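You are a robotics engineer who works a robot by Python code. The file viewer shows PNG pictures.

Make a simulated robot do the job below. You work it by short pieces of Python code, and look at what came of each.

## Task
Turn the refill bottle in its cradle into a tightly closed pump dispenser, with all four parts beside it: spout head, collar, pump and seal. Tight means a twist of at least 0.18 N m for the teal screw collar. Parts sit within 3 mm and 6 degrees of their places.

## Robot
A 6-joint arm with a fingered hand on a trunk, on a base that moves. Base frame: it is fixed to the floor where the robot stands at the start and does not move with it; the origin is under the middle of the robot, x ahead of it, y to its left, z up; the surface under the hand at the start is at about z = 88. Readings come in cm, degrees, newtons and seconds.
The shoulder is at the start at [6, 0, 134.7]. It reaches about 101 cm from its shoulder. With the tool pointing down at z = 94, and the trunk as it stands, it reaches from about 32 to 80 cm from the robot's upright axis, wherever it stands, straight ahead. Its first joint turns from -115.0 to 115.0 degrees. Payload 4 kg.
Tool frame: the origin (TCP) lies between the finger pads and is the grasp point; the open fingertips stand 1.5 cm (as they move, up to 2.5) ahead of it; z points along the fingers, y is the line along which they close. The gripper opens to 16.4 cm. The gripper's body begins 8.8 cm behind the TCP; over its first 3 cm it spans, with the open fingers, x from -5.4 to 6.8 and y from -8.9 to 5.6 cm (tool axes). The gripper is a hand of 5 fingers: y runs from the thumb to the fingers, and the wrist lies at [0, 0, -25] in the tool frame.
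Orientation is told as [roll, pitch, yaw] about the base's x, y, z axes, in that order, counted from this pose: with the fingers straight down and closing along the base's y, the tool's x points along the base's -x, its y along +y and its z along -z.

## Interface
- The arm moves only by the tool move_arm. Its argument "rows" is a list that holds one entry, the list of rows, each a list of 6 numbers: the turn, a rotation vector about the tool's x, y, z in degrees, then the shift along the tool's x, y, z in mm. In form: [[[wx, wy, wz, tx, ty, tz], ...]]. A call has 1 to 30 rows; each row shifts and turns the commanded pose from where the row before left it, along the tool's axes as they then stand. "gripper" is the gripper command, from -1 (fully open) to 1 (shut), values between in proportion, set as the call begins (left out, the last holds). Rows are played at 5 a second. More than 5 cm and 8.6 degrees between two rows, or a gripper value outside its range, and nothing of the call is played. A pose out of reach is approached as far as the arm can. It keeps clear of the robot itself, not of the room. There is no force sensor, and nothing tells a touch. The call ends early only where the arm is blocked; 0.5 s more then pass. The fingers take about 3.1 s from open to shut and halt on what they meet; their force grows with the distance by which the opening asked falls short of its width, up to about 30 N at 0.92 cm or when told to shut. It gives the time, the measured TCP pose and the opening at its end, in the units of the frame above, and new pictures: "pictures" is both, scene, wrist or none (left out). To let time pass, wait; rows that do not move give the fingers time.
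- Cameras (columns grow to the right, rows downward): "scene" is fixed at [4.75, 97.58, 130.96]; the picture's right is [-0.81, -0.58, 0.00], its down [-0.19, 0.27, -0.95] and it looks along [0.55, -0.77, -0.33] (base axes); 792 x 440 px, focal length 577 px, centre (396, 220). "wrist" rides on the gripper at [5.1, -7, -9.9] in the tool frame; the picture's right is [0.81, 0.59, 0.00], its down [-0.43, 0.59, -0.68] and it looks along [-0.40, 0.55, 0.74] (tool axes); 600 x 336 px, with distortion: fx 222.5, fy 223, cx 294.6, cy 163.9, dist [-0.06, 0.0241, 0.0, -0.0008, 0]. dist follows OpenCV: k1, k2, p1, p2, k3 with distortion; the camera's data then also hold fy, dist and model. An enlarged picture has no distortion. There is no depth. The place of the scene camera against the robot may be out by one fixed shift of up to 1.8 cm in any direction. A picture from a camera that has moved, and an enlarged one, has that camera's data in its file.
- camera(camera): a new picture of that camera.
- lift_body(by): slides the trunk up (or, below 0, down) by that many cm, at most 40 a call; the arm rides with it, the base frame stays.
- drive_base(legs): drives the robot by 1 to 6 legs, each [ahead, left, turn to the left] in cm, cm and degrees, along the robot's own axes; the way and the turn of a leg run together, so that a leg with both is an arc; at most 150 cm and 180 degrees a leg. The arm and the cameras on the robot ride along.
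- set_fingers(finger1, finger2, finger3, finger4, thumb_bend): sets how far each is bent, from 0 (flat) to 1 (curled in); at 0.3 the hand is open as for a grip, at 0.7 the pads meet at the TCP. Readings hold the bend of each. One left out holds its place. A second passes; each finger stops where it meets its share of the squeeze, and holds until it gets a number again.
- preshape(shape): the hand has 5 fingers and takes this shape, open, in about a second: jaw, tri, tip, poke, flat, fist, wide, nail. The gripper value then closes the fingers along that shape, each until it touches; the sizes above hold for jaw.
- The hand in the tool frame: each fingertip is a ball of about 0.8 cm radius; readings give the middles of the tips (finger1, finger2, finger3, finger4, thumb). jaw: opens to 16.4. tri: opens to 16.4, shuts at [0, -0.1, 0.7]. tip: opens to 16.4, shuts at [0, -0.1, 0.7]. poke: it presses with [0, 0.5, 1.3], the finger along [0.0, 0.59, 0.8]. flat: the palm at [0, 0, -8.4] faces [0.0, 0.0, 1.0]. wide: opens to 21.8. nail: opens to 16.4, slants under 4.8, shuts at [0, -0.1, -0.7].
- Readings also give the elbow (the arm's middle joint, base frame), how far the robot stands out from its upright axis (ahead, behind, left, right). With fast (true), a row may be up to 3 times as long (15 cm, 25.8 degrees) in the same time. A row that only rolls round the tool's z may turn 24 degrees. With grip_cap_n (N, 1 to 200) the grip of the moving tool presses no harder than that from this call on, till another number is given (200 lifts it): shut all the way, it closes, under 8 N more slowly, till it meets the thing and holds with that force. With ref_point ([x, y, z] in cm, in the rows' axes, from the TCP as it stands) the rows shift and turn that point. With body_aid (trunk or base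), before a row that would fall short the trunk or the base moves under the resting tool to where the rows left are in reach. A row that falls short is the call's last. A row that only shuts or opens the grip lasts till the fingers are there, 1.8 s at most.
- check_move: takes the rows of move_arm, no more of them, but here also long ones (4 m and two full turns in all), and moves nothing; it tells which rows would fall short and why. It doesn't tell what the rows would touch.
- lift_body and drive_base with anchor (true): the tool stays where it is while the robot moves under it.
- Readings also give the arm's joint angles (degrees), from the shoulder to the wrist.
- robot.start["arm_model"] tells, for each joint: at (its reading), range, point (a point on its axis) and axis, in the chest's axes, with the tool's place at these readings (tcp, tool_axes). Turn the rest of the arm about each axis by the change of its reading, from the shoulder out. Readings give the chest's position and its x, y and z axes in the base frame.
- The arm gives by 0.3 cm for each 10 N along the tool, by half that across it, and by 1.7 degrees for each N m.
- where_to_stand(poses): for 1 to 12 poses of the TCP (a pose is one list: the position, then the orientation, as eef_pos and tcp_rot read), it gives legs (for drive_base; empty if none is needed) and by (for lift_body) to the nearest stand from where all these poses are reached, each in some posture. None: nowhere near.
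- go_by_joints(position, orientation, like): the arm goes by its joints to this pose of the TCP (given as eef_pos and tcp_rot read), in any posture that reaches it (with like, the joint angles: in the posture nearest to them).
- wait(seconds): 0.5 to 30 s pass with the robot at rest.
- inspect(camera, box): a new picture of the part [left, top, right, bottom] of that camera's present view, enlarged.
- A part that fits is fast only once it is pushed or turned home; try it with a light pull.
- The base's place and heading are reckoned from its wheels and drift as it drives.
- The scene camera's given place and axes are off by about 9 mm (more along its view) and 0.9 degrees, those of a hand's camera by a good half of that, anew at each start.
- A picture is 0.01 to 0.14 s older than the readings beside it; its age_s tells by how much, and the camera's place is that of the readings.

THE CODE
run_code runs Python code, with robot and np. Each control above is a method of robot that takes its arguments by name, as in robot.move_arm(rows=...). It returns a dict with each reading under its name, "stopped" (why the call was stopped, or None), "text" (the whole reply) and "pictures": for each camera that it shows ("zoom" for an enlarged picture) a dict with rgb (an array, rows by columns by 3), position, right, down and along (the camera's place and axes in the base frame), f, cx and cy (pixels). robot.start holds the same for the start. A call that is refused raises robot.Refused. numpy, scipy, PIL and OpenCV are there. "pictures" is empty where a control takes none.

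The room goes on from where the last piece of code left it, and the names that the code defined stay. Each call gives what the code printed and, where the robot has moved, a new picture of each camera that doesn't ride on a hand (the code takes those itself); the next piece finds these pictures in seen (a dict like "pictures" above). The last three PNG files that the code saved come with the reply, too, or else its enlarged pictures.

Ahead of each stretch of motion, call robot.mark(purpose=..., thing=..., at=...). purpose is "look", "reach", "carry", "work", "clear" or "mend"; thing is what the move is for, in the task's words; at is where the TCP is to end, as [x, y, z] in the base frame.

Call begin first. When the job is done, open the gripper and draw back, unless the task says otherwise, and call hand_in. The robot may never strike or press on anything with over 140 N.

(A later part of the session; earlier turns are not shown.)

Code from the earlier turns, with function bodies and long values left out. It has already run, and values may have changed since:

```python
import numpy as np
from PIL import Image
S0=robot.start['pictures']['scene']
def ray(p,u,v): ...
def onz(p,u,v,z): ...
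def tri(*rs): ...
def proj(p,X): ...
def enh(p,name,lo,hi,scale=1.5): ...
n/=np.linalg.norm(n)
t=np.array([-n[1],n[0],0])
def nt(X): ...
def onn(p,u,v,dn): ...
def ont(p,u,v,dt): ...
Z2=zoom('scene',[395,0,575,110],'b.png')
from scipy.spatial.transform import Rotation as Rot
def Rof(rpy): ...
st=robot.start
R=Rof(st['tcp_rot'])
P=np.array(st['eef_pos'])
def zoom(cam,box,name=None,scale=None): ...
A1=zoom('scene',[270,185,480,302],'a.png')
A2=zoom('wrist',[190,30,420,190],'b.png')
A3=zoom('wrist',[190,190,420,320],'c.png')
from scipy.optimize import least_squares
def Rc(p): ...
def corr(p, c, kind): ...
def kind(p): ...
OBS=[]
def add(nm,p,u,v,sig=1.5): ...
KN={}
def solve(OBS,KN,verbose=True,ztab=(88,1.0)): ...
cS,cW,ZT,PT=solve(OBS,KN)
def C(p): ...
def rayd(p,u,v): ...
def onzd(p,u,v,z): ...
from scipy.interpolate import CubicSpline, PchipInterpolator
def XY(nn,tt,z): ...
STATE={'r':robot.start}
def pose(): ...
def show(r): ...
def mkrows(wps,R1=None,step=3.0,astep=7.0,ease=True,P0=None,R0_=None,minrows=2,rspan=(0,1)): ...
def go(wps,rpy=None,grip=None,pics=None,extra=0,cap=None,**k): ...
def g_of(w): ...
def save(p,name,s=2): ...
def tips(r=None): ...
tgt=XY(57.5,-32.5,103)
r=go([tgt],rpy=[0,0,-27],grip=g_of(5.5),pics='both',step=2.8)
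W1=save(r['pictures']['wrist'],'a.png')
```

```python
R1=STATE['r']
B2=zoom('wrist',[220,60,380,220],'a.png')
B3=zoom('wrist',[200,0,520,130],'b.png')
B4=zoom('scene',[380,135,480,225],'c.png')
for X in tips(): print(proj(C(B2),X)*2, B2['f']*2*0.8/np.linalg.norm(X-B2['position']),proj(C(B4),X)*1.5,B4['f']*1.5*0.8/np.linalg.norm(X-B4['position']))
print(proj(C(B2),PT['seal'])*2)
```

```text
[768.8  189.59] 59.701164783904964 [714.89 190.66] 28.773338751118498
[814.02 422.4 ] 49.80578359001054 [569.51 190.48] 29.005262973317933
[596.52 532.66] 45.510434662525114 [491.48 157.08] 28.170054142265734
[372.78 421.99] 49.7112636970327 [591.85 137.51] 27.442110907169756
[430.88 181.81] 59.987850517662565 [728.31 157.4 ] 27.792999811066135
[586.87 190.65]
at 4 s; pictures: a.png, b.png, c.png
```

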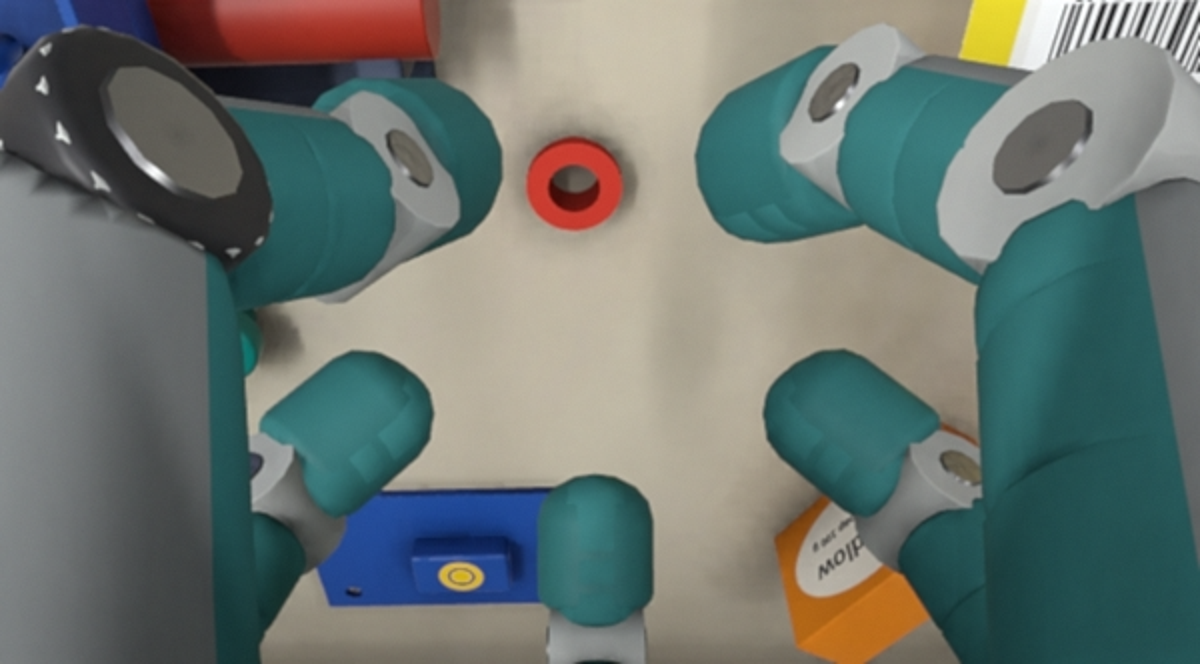

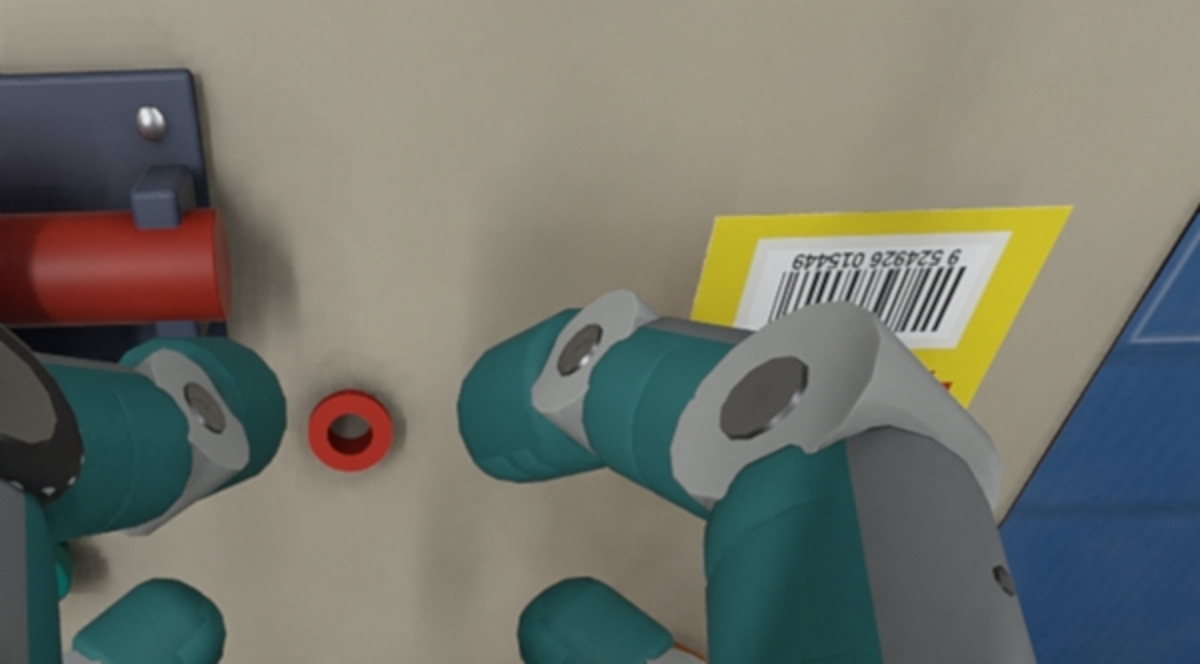

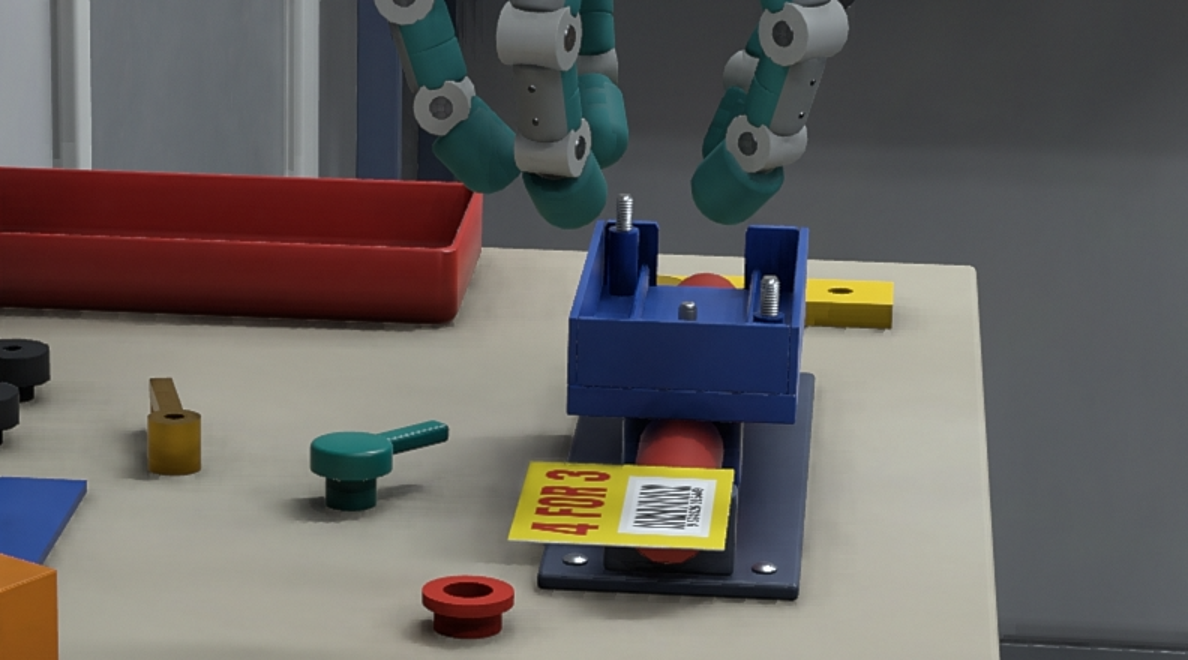

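```python
add('seal',B2,574.5,185,2);add('seal',B4,468,591,2)
add('L3',B3,716,216,3);add('L4',B3,1074,206,3);add('riv2',B3,151,123,3);add('riv2',B4,764,568,3);add('riv',B4,575,559,3)
add('L3',B4,734,470,3);add('L4',B4,724,550,3);add('L1',B4,529,462,3);add('L2',B4,509,540,3)
add('O2',W1,718,442,3) if False else None
add('yd',B2,461,576,3);add('yd',A1,398,101,3)
add('T4',W1,997,384,3)
T=tips()
for i,uv in enumerate([(763,172),(818,408),(596,524),(376,408),(437,165)]):
    KN['g%d'%i]=T[i];add('g%d'%i,B2,*uv,8)
for i,uv in {0:(722,194),1:(570,198),2:(490,162),3:(598,140)}.items(): add('g%d'%i,B4,*uv,5)
cS,cW,ZT,PT=solve(OBS,KN)
def size(p,px,X): 
    q=C(p);return px/p.get('s',1)/q['f']*((X-q['position'])@q['along'])
X=PT['seal']
print('flange',size(B4,92,X),size(B2,95,X),'plug',size(B4,69,X),'hole',size(B4,50,X),size(B2,51,X))
for z in (ZT,ZT+0.5,ZT+0.8,X[2]): print(z,proj(C(B4),[X[0],X[1],z])*1.5)
```

```text
cost 16.855624173816206 143
S [-0.41  0.08 -0.37 -0.03  0.96  0.27] [0.16 0.15 0.17 0.32 0.34 0.35]
W [ 0.08 -0.45  0.24 -0.09  0.5  -0.23] [0.15 0.19 0.16 0.07 0.06 0.09]
ztab 88.67035778837635 0.1280048148176481
L1 [64.21  5.54 95.97] [ 59.23 -25.41  95.97] [0.11 0.13 0.1 ]
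L2 [60.86 11.65 96.04] [ 59.16 -18.45  96.04] [0.11 0.14 0.11]
L3 [59.4   2.84 95.96] [ 53.71 -25.52  95.96] [0.07 0.08 0.09]
L4 [56.1   8.93 95.98] [ 53.68 -18.6   95.98] [0.08 0.1  0.09]
O1 [81.01 17.83 93.93] [ 79.84 -22.5   93.93] [0.2  0.18 0.16]
O2 [80.72 15.07 93.95] [ 78.28 -24.79  93.95] [0.19 0.18 0.15]
O3 [72.54 15.62 93.97] [ 71.32 -20.45  93.97] [0.17 0.16 0.15]
O4 [72.69 18.49 93.98] [ 72.81 -17.99  93.98] [0.17 0.17 0.15]
T1 [48.19 15.56 88.79] [49.83 -9.02 88.79] [0.13 0.17 0.13]
T2 [42.23 26.62 88.79] [49.79  3.55 88.79] [0.15 0.2  0.14]
T3 [74.75 29.93 88.78] [80.03 -8.88 88.78] [0.21 0.19 0.15]
T4 [68.9  40.86 88.73] [80.03  3.51 88.73] [0.21 0.2  0.14]
TO5 [72.53 15.66 88.65] [ 71.34 -20.41  88.65] [0.17 0.17 0.14]
TO6 [72.74 18.46 88.68] [ 72.84 -18.04  88.68] [0.18 0.18 0.14]
collar [53.97 61.67 90.66] [76.68 28.91 90.66] [0.27 0.27 0.22]
riv [69.56 -5.46 89.13] [ 58.76 -37.63  89.13] [0.13 0.15 0.13]
riv2 [64.65 -8.42 89.05] [ 53.03 -37.93  89.05] [0.09 0.1  0.14]
seal [69.84 -0.06 89.57] [ 61.55 -33.01  89.57] [0.08 0.08 0.1 ]
yd [87.35  3.48 90.01] [ 78.66 -38.14  90.01] [0.19 0.14 0.15]
flange 2.6974921306681954 2.7201979518738844 plug 2.0231190980011458 hole 1.4660283318848886 1.4603167952165064
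88.67035778837635 [468.39 620.02]
89.17035778837635 [468.66 603.95]
89.47035778837635 [468.83 594.29]
89.56518896662232 [468.88 591.24]
at 4 s; pictures: none, as the robot has not moved
```

```python
def tr(*a): 
    X,e=tri(*[rayd(*b) for b in a]);return X,nt(X),np.round(e,2)
print('pipe end',tr((B4,675,523),(B3,220,265)))
print('block top front corner',tr((B4,803,324),(W1,356,46)))
print('block top back corner',tr((B4,570,319),(W1,300,235)))
print('bracket', tr((B4,733,488),(B3,178,190)))
# finger joints of finger3 (seen from its side)
T=tips();t3=T[2]@t
for uv in [(441,107),(415,107),(404,3),(376,3),(435,150)]:
    X=ont(C(B4),uv[0]/1.5,uv[1]/1.5,t3);print(nt(X)-nt(pose()[0]))
```

```text
pipe end (array([66.35, -5.67, 90.92]), array([ 55.82, -36.3 ,  90.92]), array([0.09, 0.09]))
block top front corner (array([ 65.14, -11.39,  95.9 ]), array([ 52.06, -40.78,  95.9 ]), array([0.23, 0.23]))
block top back corner (array([ 75.31, -13.58,  94.07]), array([ 60.  , -47.51,  94.07]), array([0.18, 0.18]))
bracket (array([65.04, -7.09, 91.84]), array([ 54.  , -36.94,  91.84]), array([0.09, 0.09]))
[ 5.13 -0.04  0.86]
[ 5.86 -0.04  0.84]
[ 6.21 -0.04  3.77]
[ 6.99 -0.04  3.75]
[ 5.28 -0.04 -0.38]
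at 4 s; pictures: none, as the robot has not moved
```

```python
X=PT['seal']
r=go([[X[0]-0.3,X[1]-0.1,97.5],[X[0],X[1],94],[X[0],X[1],91.0]],rpy=[0,0,-52],grip=g_of(4.0),pics='wrist',step=2.0,rspan=(0,0.6))
print(r['fingertips']);print(tips(),tips().mean(0))
W2=save(r['pictures']['wrist'],'a.png')
C1=zoom('scene',[375,190,455,235],'b.png')
C2=zoom('wrist',[240,110,360,210],'c.png')
print(proj(C(C2),X)*2)
for Y in tips(): print(proj(C(C1),Y)*1.5,proj(C(C2),Y)*2)
```

```text
{'stopped': None, 'time': 6.1, 'eef_pos': [69.85, 0.05, 90.86], 'tcp_rot': [-0.3, 0.0, -52.0], 'grip_width': 4.06, 'bend': [0.61, 0.6, 0.6, 0.6, 0.6], 'joint angles': [0.1, 68.5, 0.0, 70.5, -0.2, 41.1, -37.9], 'robot x, y, heading': [-0.04, 0.18, -0.2]} nt [ 61.61 -32.91  90.86]
[[2.63, -0.86, 0.52], [1.71, 2.3, 0.59], [-1.69, 2.24, 0.55], [-2.71, -0.95, 0.66], [0.0, -2.78, 0.66]]
[[67.55  1.59 90.34]
 [70.61  2.81 90.26]
 [72.65  0.1  90.3 ]
 [70.77 -2.67 90.2 ]
 [67.66 -1.66 90.21]] [69.85  0.03 90.26]
[572.27 176.2 ]
[632.83 385.45] [779.24   8.93]
[409.23 371.93] [863.72 289.23]
[401.21 294.59] [578.63 433.27]
[611.   277.36] [303.14 284.66]
[749.61 334.14] [389.01   2.07]
at 6 s; pictures: scene, a.png, b.png, c.png
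```

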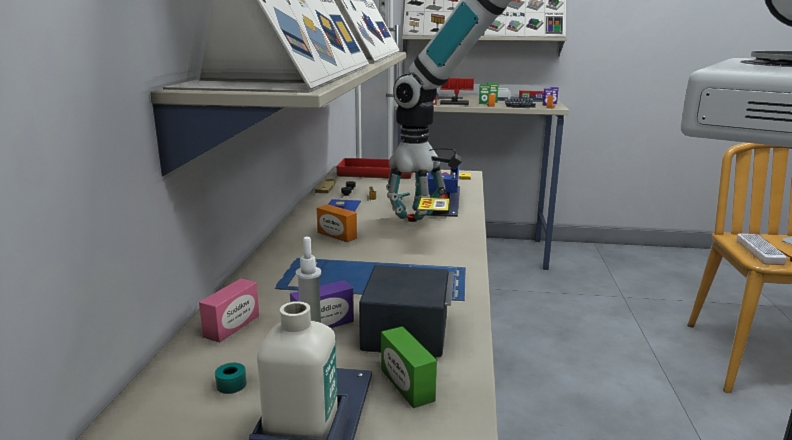

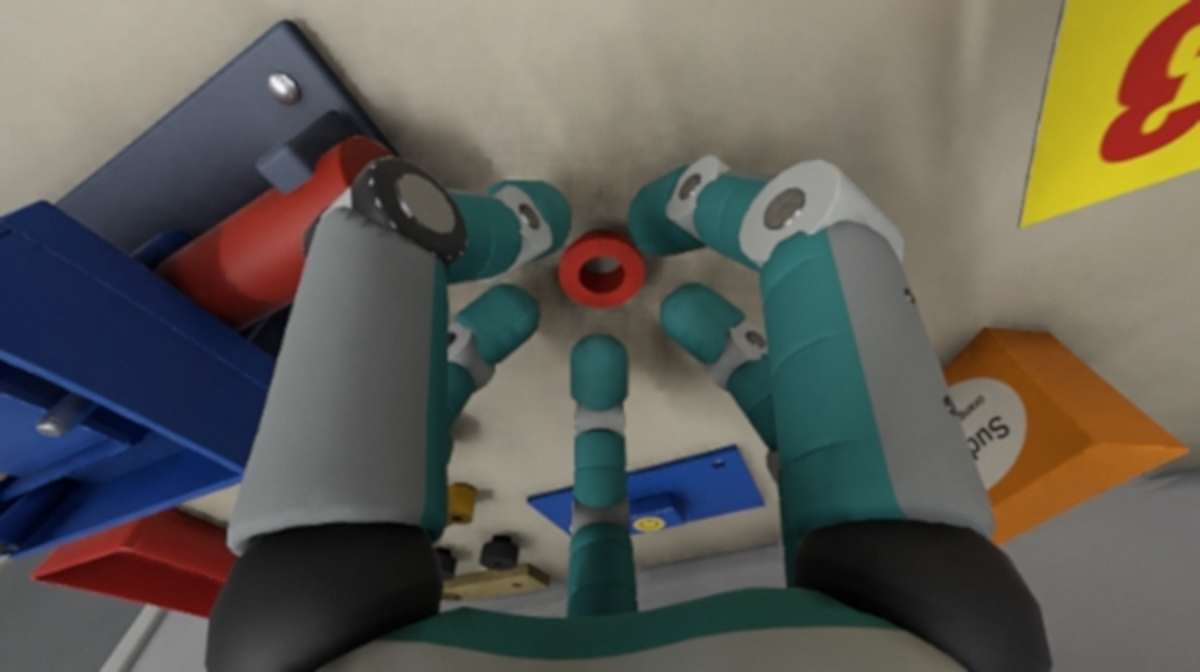

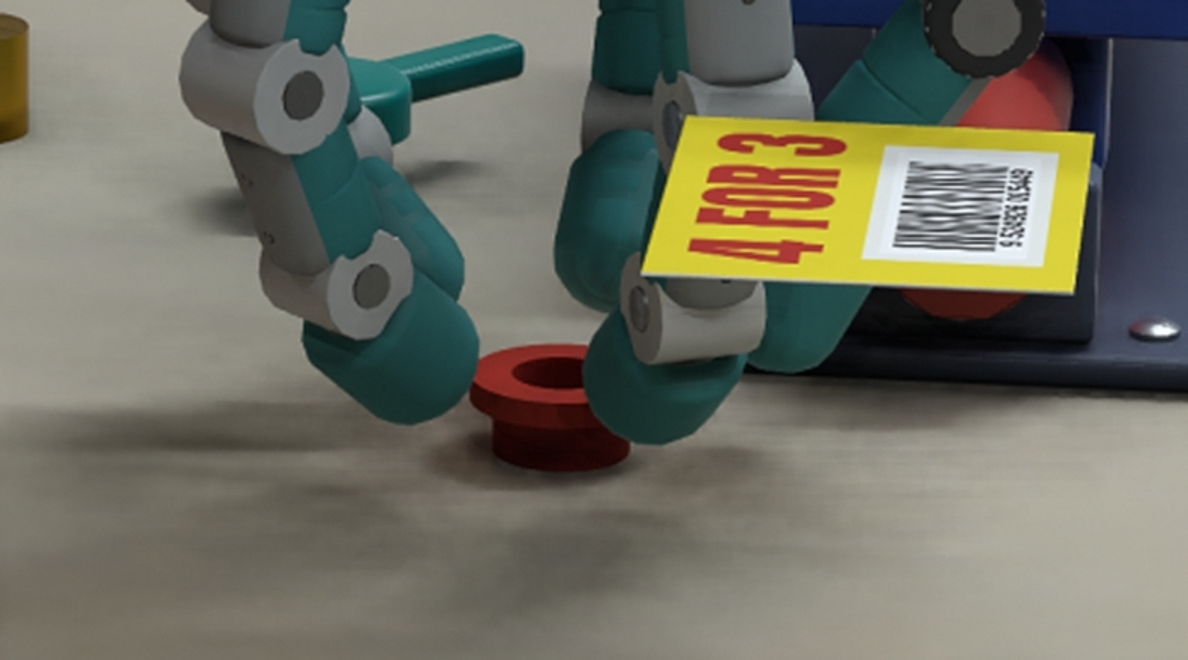

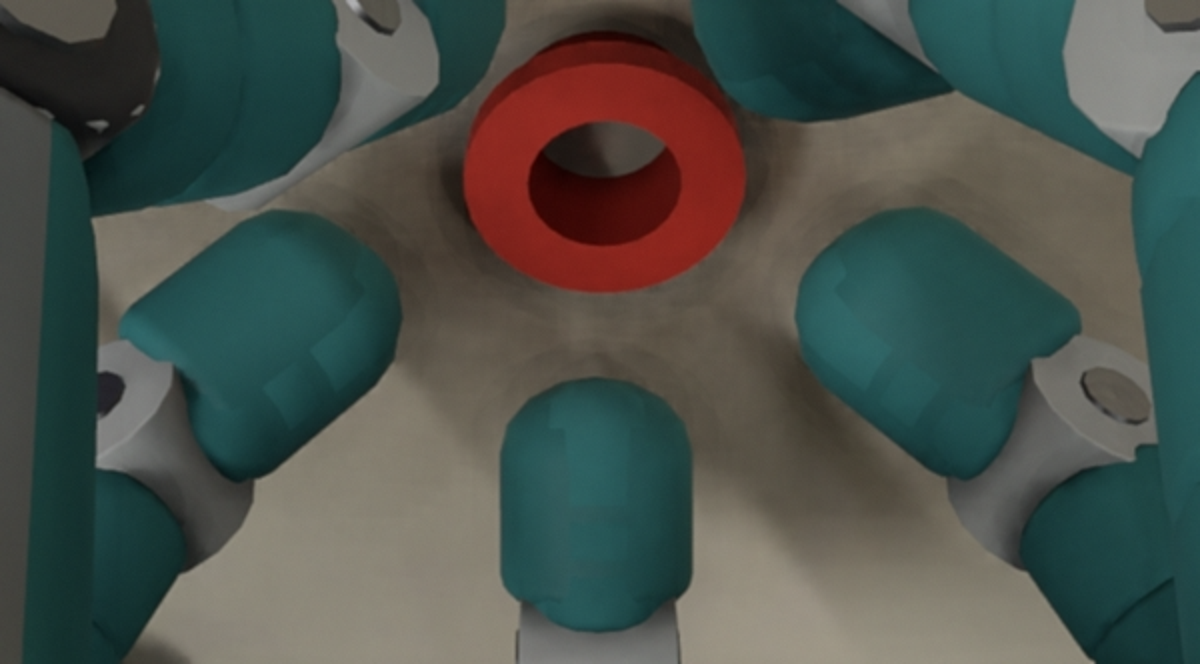

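```python
r=show(robot.move_arm(rows=[[[0,0,0,0,0,4.5],[0,0,0,0,0,3.3]]]))
r=show(robot.move_arm(rows=[[[0]*6]*2],gripper=1,grip_cap_n=12,pictures='wrist'))
print(r['fingertips']);print(r['text'])
C1=zoom('scene',[375,190,455,235],'b.png')
C2=zoom('wrist',[240,110,360,210],'c.png')
```

```text
{'stopped': None, 'time': 7.0, 'eef_pos': [69.79, -0.11, 90.03], 'tcp_rot': [-0.3, 0.0, -52.0], 'grip_width': 4.06, 'bend': [0.61, 0.6, 0.6, 0.6, 0.6], 'joint angles': [0.1, 69.4, 0.0, 69.9, -0.2, 40.7, -37.9], 'robot x, y, heading': [-0.04, 0.18, -0.2]} nt [ 61.48 -33.03  90.03]
{'stopped': None, 'time': 8.5, 'eef_pos': [69.95, -0.14, 90.43], 'tcp_rot': [-0.2, -0.1, -52.0], 'grip_width': 1.79, 'bend': [0.67, 0.67, 0.67, 0.68, 0.66], 'joint angles': [0.1, 69.2, 0.0, 69.9, -0.2, 40.8, -37.9], 'robot x, y, heading': [-0.04, 0.18, -0.2]} nt [ 61.61 -33.13  90.43]
[[1.48, -0.48, 0.54], [0.94, 1.23, 0.45], [-0.92, 1.17, 0.48], [-1.37, -0.51, 0.55], [0.03, -1.16, 0.5]]
time: 8.5
eef_pos: [69.95, -0.14, 90.43]
tcp_rot: [-0.2, -0.1, -52.0]
grip_width: 1.79
shape: jaw
bend: [0.67, 0.67, 0.67, 0.68, 0.66]
fingertips: [[1.48, -0.48, 0.54], [0.94, 1.23, 0.45], [-0.92, 1.17, 0.48], [-1.37, -0.51, 0.55], [0.03, -1.16, 0.5]]
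joint angles: [0.1, 69.2, 0.0, 69.9, -0.2, 40.8, -37.9]
elbow: [40.71, -0.28, 143.75]
joints allow a turn about the tool's z of: [210.0, -130.0]
trunk travel left (down, up): [-87.5, 11.5]
robot x, y, heading: [-0.04, 0.18, -0.2]
stands out: [76.1, 30.8, 30.8, 30.8]
chest position: [0.21, 0.04, 134.7]
chest axes: [[1.0, 0.0, -0.0017], [0.0, 1.0, -0.0008], [0.0017, 0.0008, 1.0]]
at 8 s; pictures: scene, b.png, c.png
```

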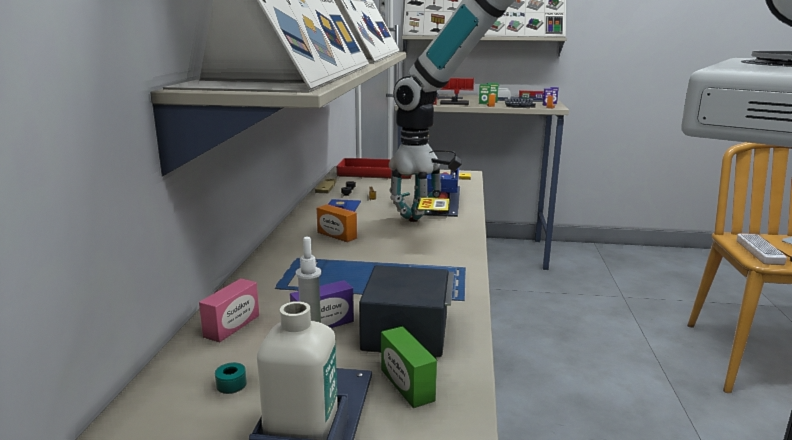

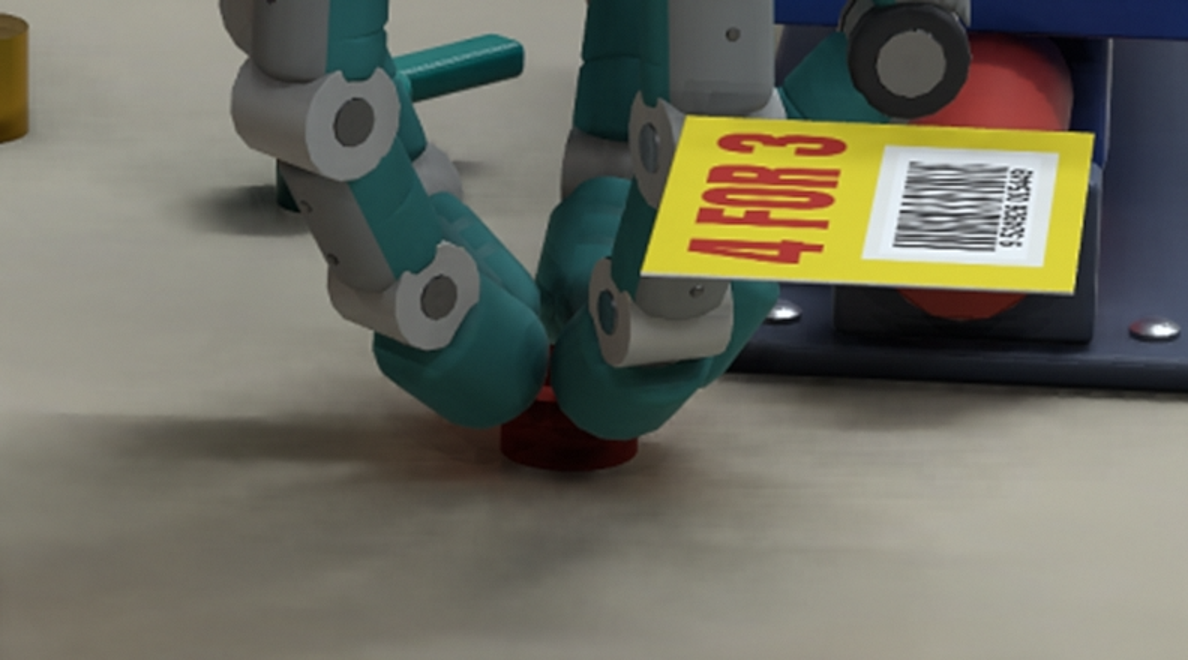

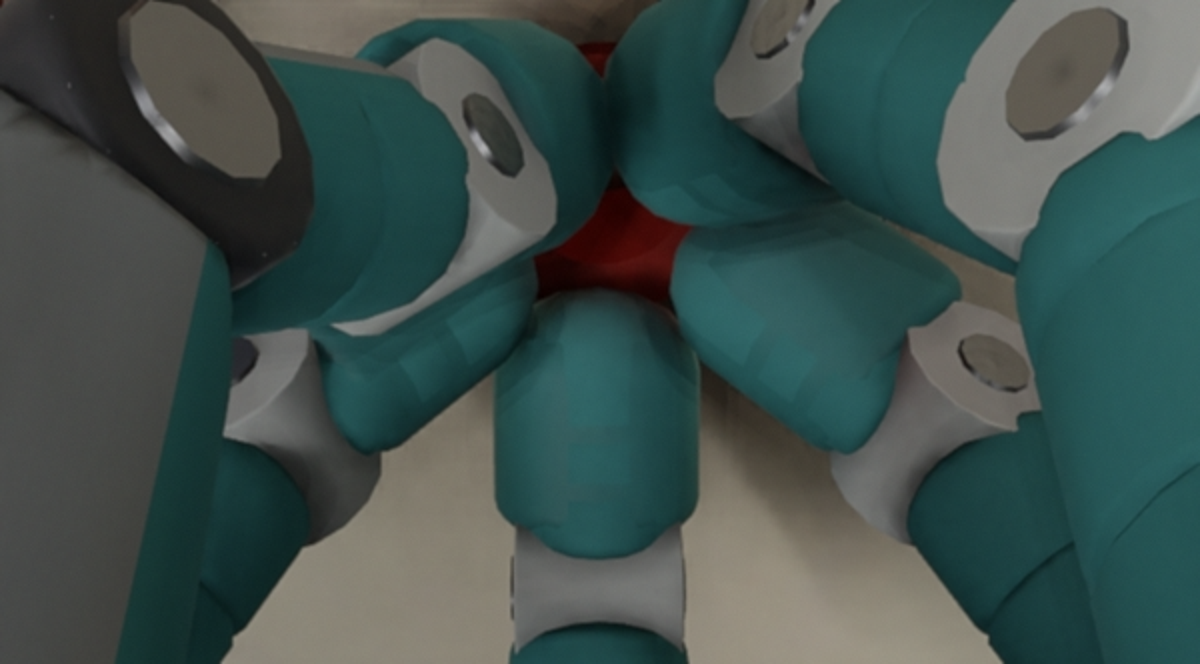

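```python
r=robot.camera(camera='wrist');print(r['text'])
C1=zoom('scene',[395,200,435,230],'b.png')
C2=zoom('wrist',[270,110,330,170],'c.png')
for Y in tips(): print(proj(C(C1),Y)*1.5,proj(C(C2),Y)*2)
print(C1['f'],proj(C(C1),X)*1.5)
```

```text
taken
[605.06 356.94] [743.72 193.74]
[425.17 331.81] [830.75 455.98]
[419.76 272.89] [559.8  589.41]
[586.74 263.12] [321.88 440.37]
[663.56 303.61] [444.95 247.78]
8465.3 [548.5  343.46]
at 8 s; pictures: b.png, c.png
```

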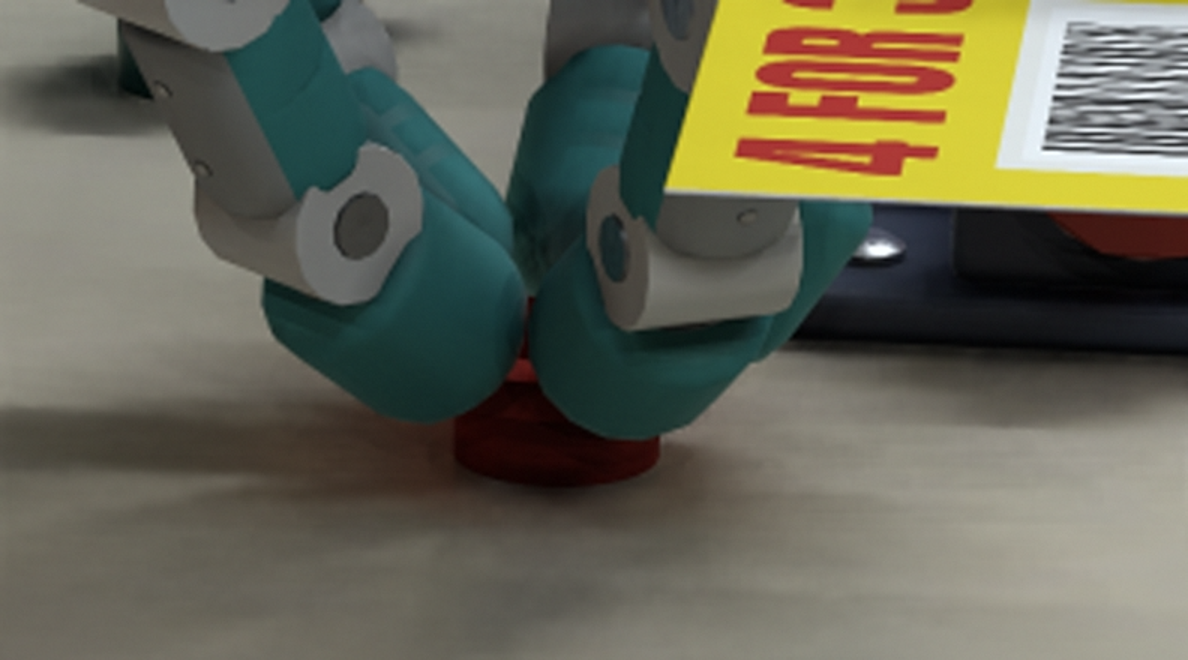

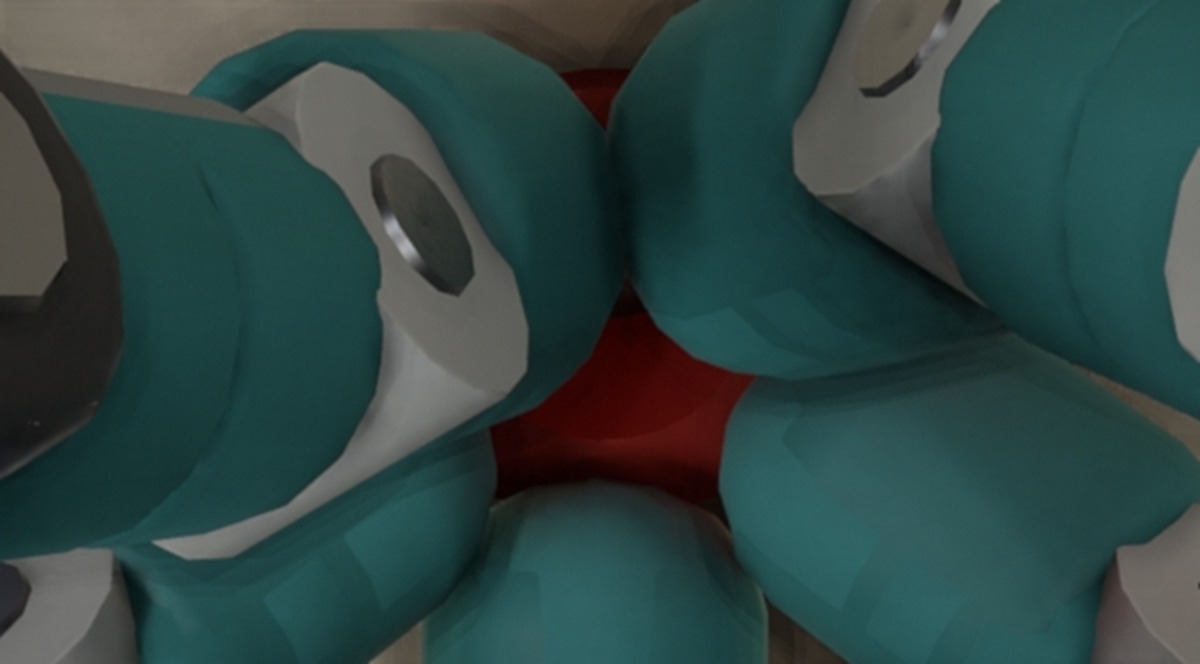

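```python
robot.mark(purpose='mend',thing='seal',at=[69.85,-0.1,89.8])
r=show(robot.move_arm(rows=[[[0]*6,[0]*6,[0]*6,[0,0,0,0,0,1.3],[0,0,0,0,0,1.3]]],gripper=g_of(3.5)))
print(r['fingertips'])
C1=zoom('scene',[395,200,435,230],'a.png')
r=show(robot.move_arm(rows=[[[0]*6]*2],gripper=1,grip_cap_n=4))
print(r['fingertips'])
C1=zoom('scene',[395,200,435,230],'b.png')
C2=zoom('wrist',[240,110,360,210],'c.png')
```

```text
{'stopped': None, 'time': 10.1, 'eef_pos': [69.83, -0.06, 89.94], 'tcp_rot': [-0.3, 0.0, -52.0], 'grip_width': 3.46, 'bend': [0.61, 0.61, 0.61, 0.61, 0.62], 'joint angles': [0.1, 69.8, 0.0, 69.6, -0.2, 40.7, -37.9], 'robot x, y, heading': [-0.04, 0.18, -0.2]} nt [ 61.54 -33.    89.94]
[[2.42, -0.77, 0.67], [1.46, 2.03, 0.68], [-1.51, 2.1, 0.64], [-2.44, -0.83, 0.72], [-0.03, -2.55, 0.7]]
{'stopped': None, 'time': 11.3, 'eef_pos': [69.85, -0.06, 89.97], 'tcp_rot': [-0.3, 0.0, -52.0], 'grip_width': 1.98, 'bend': [0.65, 0.64, 0.64, 0.64, 0.65], 'joint angles': [0.1, 69.7, 0.0, 69.6, -0.2, 40.7, -37.9], 'robot x, y, heading': [-0.04, 0.18, -0.2]} nt [ 61.56 -33.01  89.97]
[[1.83, -0.61, 0.69], [1.1, 1.54, 0.81], [-1.24, 1.64, 0.73], [-1.74, -0.59, 0.69], [0.02, -1.87, 0.73]]
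at 11 s; pictures: scene, a.png, b.png, c.png
```

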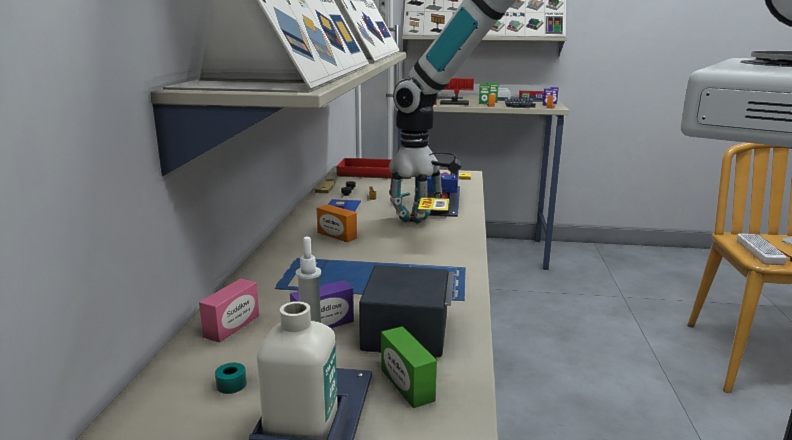

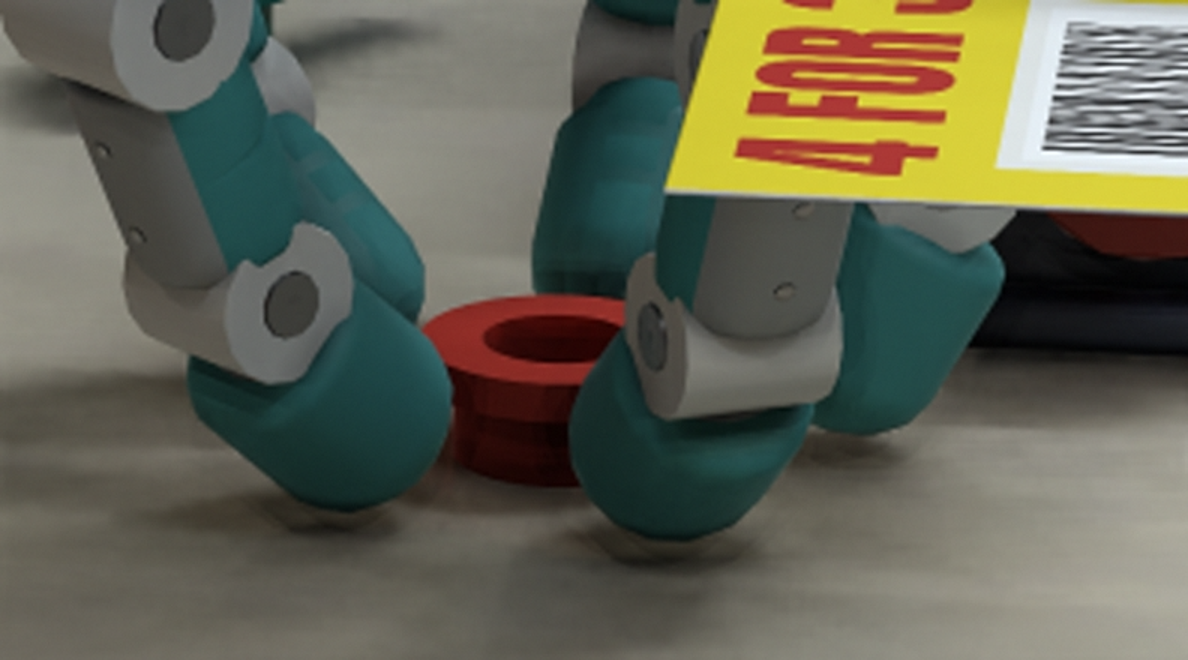

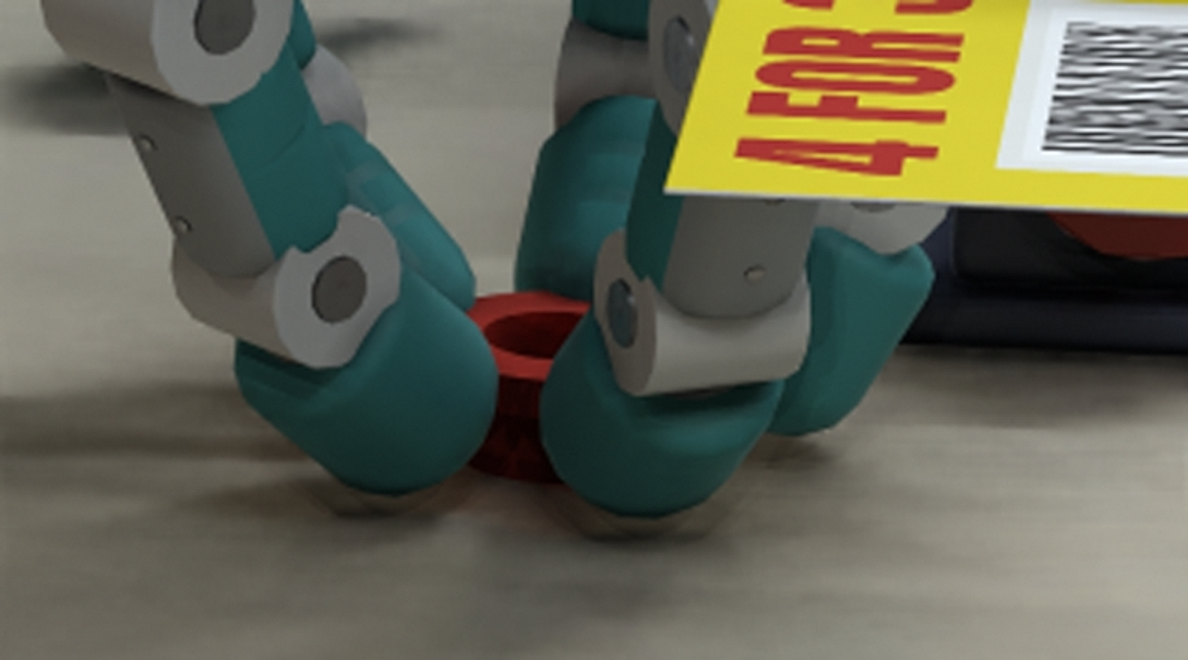

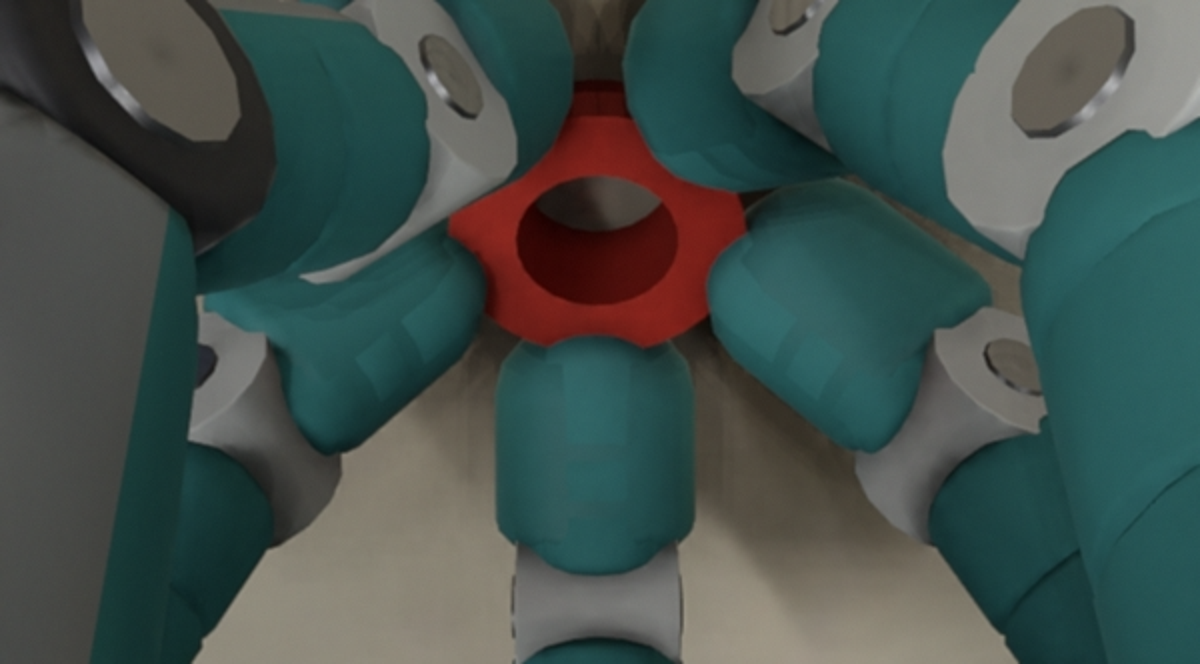

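```python
robot.mark(purpose='carry',thing='seal',at=[44,60,104])
P_,R_=pose()
r=go([P_+[0,0,5],XY(61,-33,99),XY(59.5,-32.5,102.5)],pics='wrist',step=1.8)
print(r['fingertips'])
W3=save(r['pictures']['wrist'],'a.png')
u,v=proj(C(S0),pose()[0])
C1=zoom('scene',[u-30,v-15,u+30,v+18],'b.png')
C2=zoom('wrist',[240,110,360,210],'c.png')
```

```text
{'stopped': None, 'time': 13.8, 'eef_pos': [67.6, -0.7, 102.48], 'tcp_rot': [-0.3, 0.0, -52.0], 'grip_width': 1.99, 'bend': [0.65, 0.64, 0.64, 0.64, 0.65], 'joint angles': [0.6, 52.0, 0.0, 82.9, -0.2, 45.2, -38.4], 'robot x, y, heading': [-0.04, 0.18, -0.2]} nt [ 59.27 -32.51 102.48]
[[1.61, -0.7, 0.69], [1.16, 1.7, 0.71], [-1.24, 1.64, 0.73], [-1.74, -0.59, 0.69], [0.01, -1.8, 0.73]]
at 14 s; pictures: scene, a.png, b.png, c.png
```

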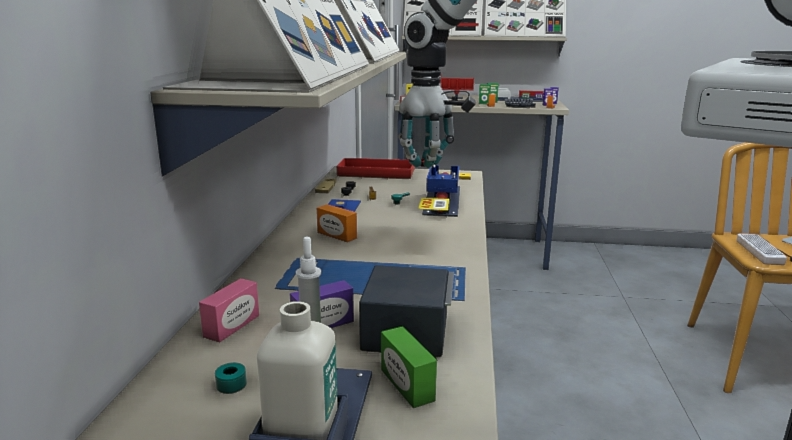

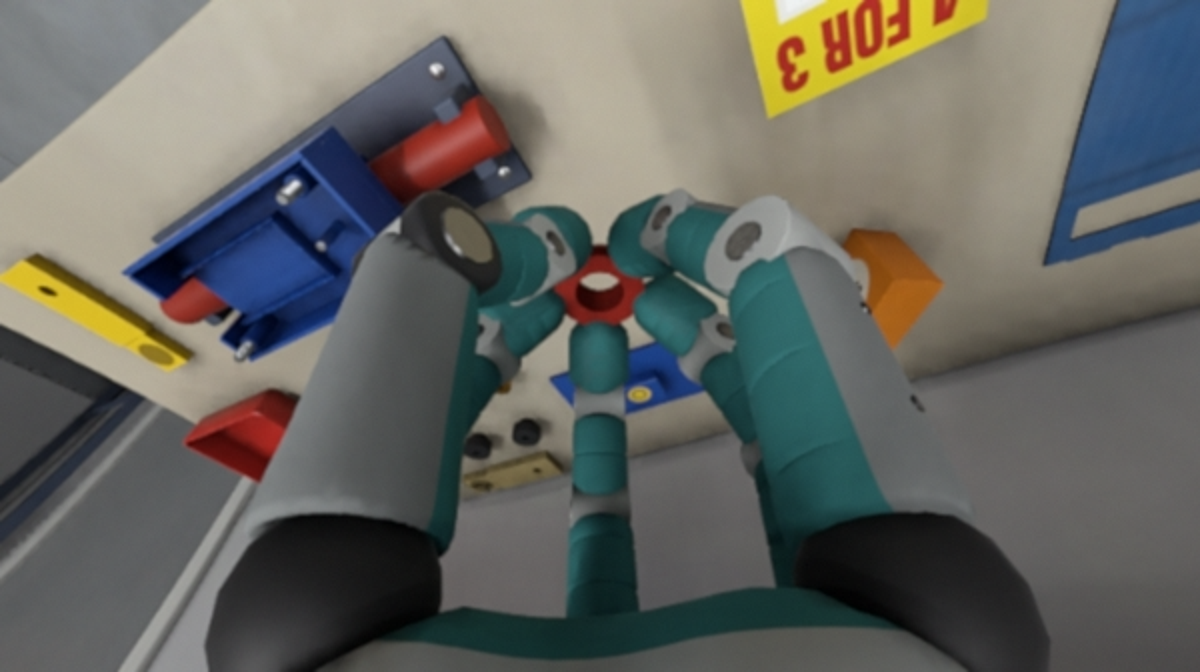

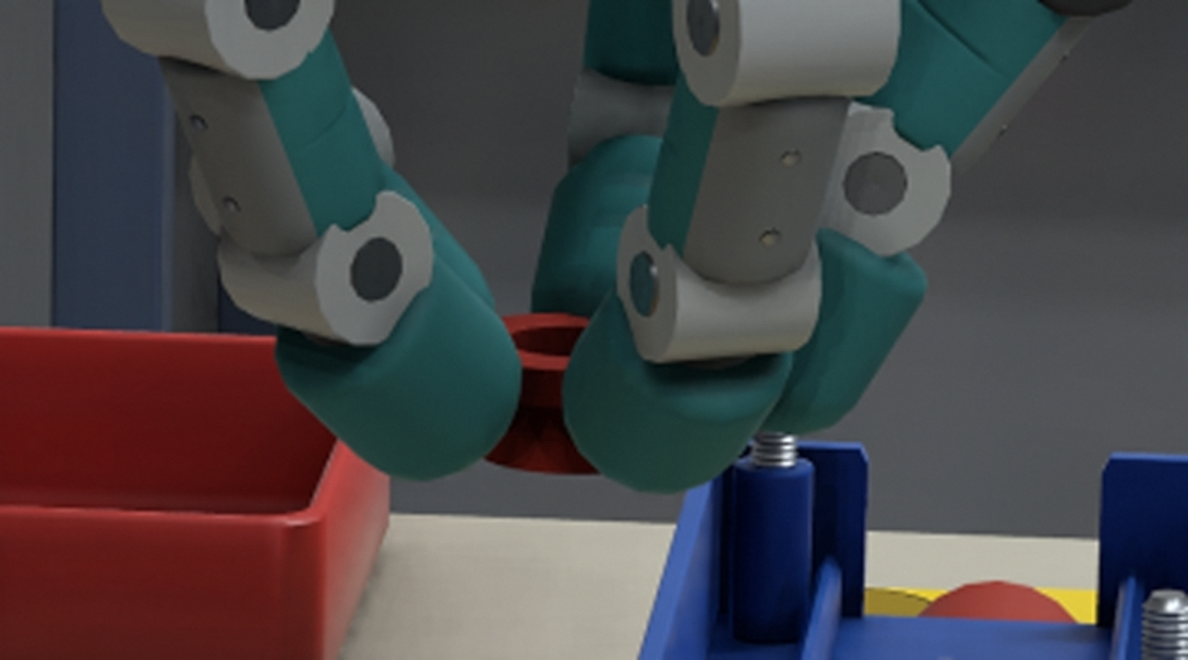

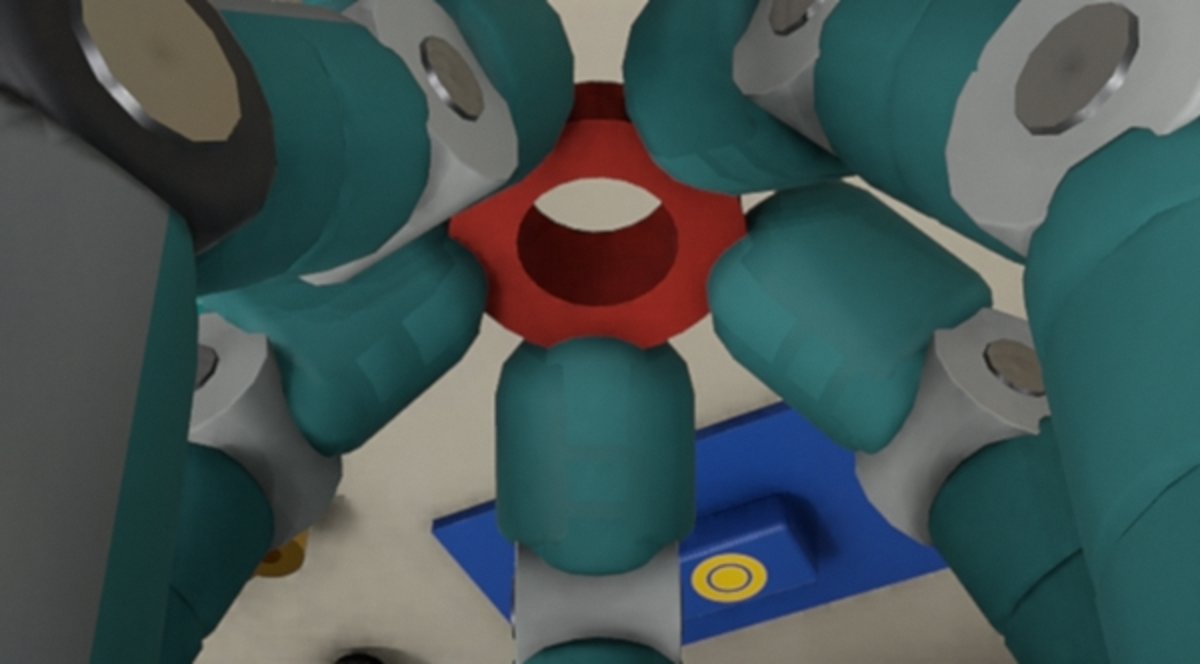

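```python
r=go([XY(57,-22,108),XY(55,0,113),XY(55.5,20,114),XY(56.5,31,114)],rpy=[0,0,-27],step=3.4,pics='wrist')
W4=save(r['pictures']['wrist'],'a.png')
D1=zoom('scene',[230,150,450,340],'b.png')
R4=r
```

```text
{'stopped': None, 'time': 19.6, 'eef_pos': [35.26, 53.91, 113.69], 'tcp_rot': [-0.2, -0.3, -27.1], 'grip_width': 1.95, 'bend': [0.65, 0.64, 0.64, 0.65, 0.65], 'joint angles': [-61.6, 40.5, 0.0, 84.7, -0.2, 54.8, -1.2], 'robot x, y, heading': [-0.04, 0.18, -0.2]} nt [ 56.52  30.89 113.69]
at 20 s; pictures: scene, a.png, b.png
```

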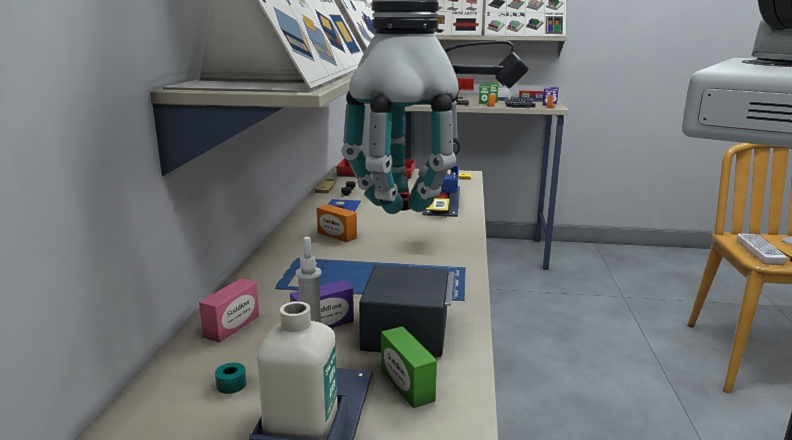

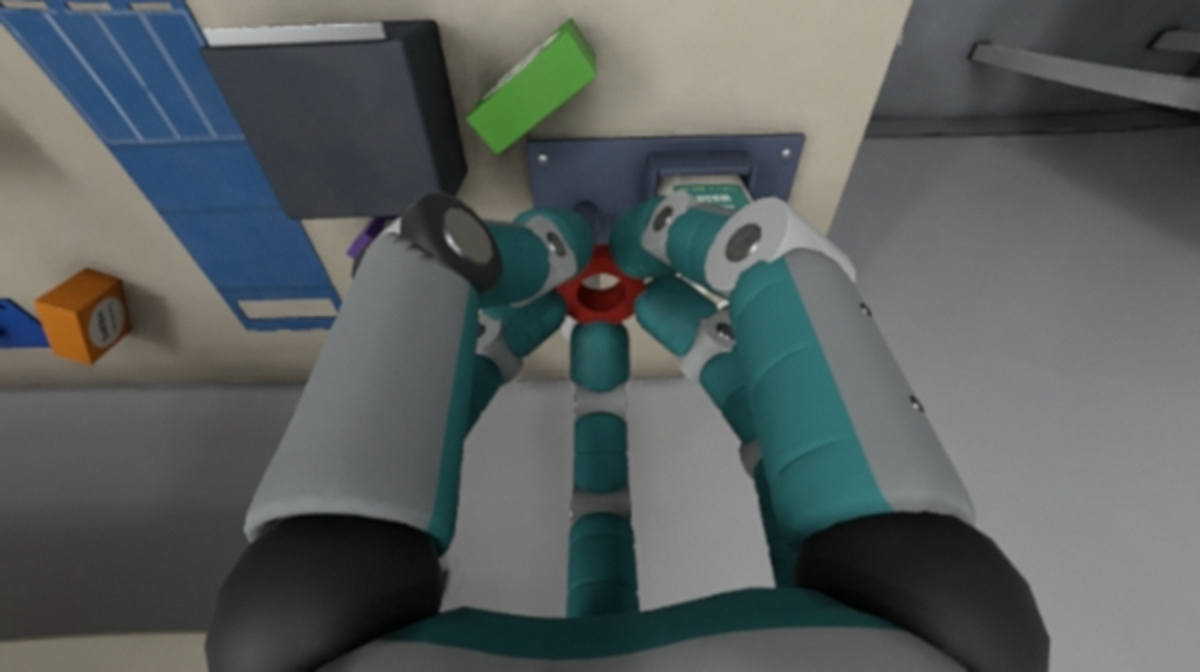

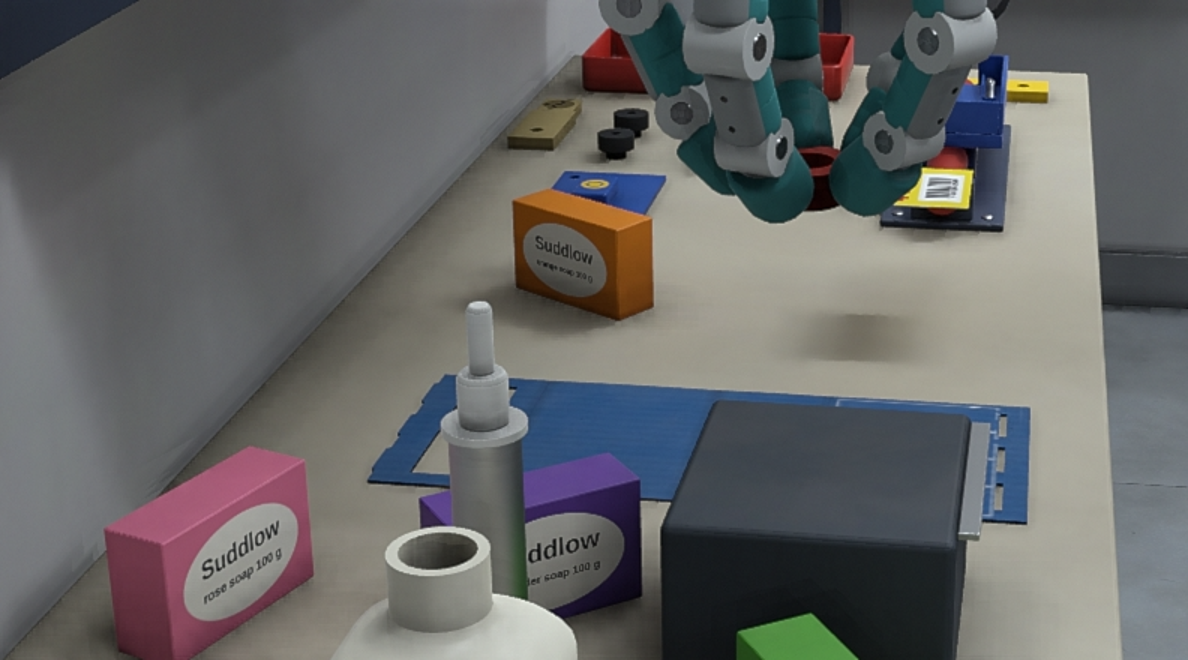

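```python
E1=zoom('wrist',[200,0,420,120],'a.png')
E2=zoom('scene',[330,300,460,420],'b.png')
E3=zoom('scene',[370,170,440,220],'c.png')
print(tips())
```

```text
[[ 33.41  54.27 112.94]
 [ 35.03  55.82 112.81]
 [ 37.11  54.8  112.96]
 [ 36.54  52.59 113.01]
 [ 34.43  52.31 112.97]]
at 20 s; pictures: a.png, b.png, c.png
```

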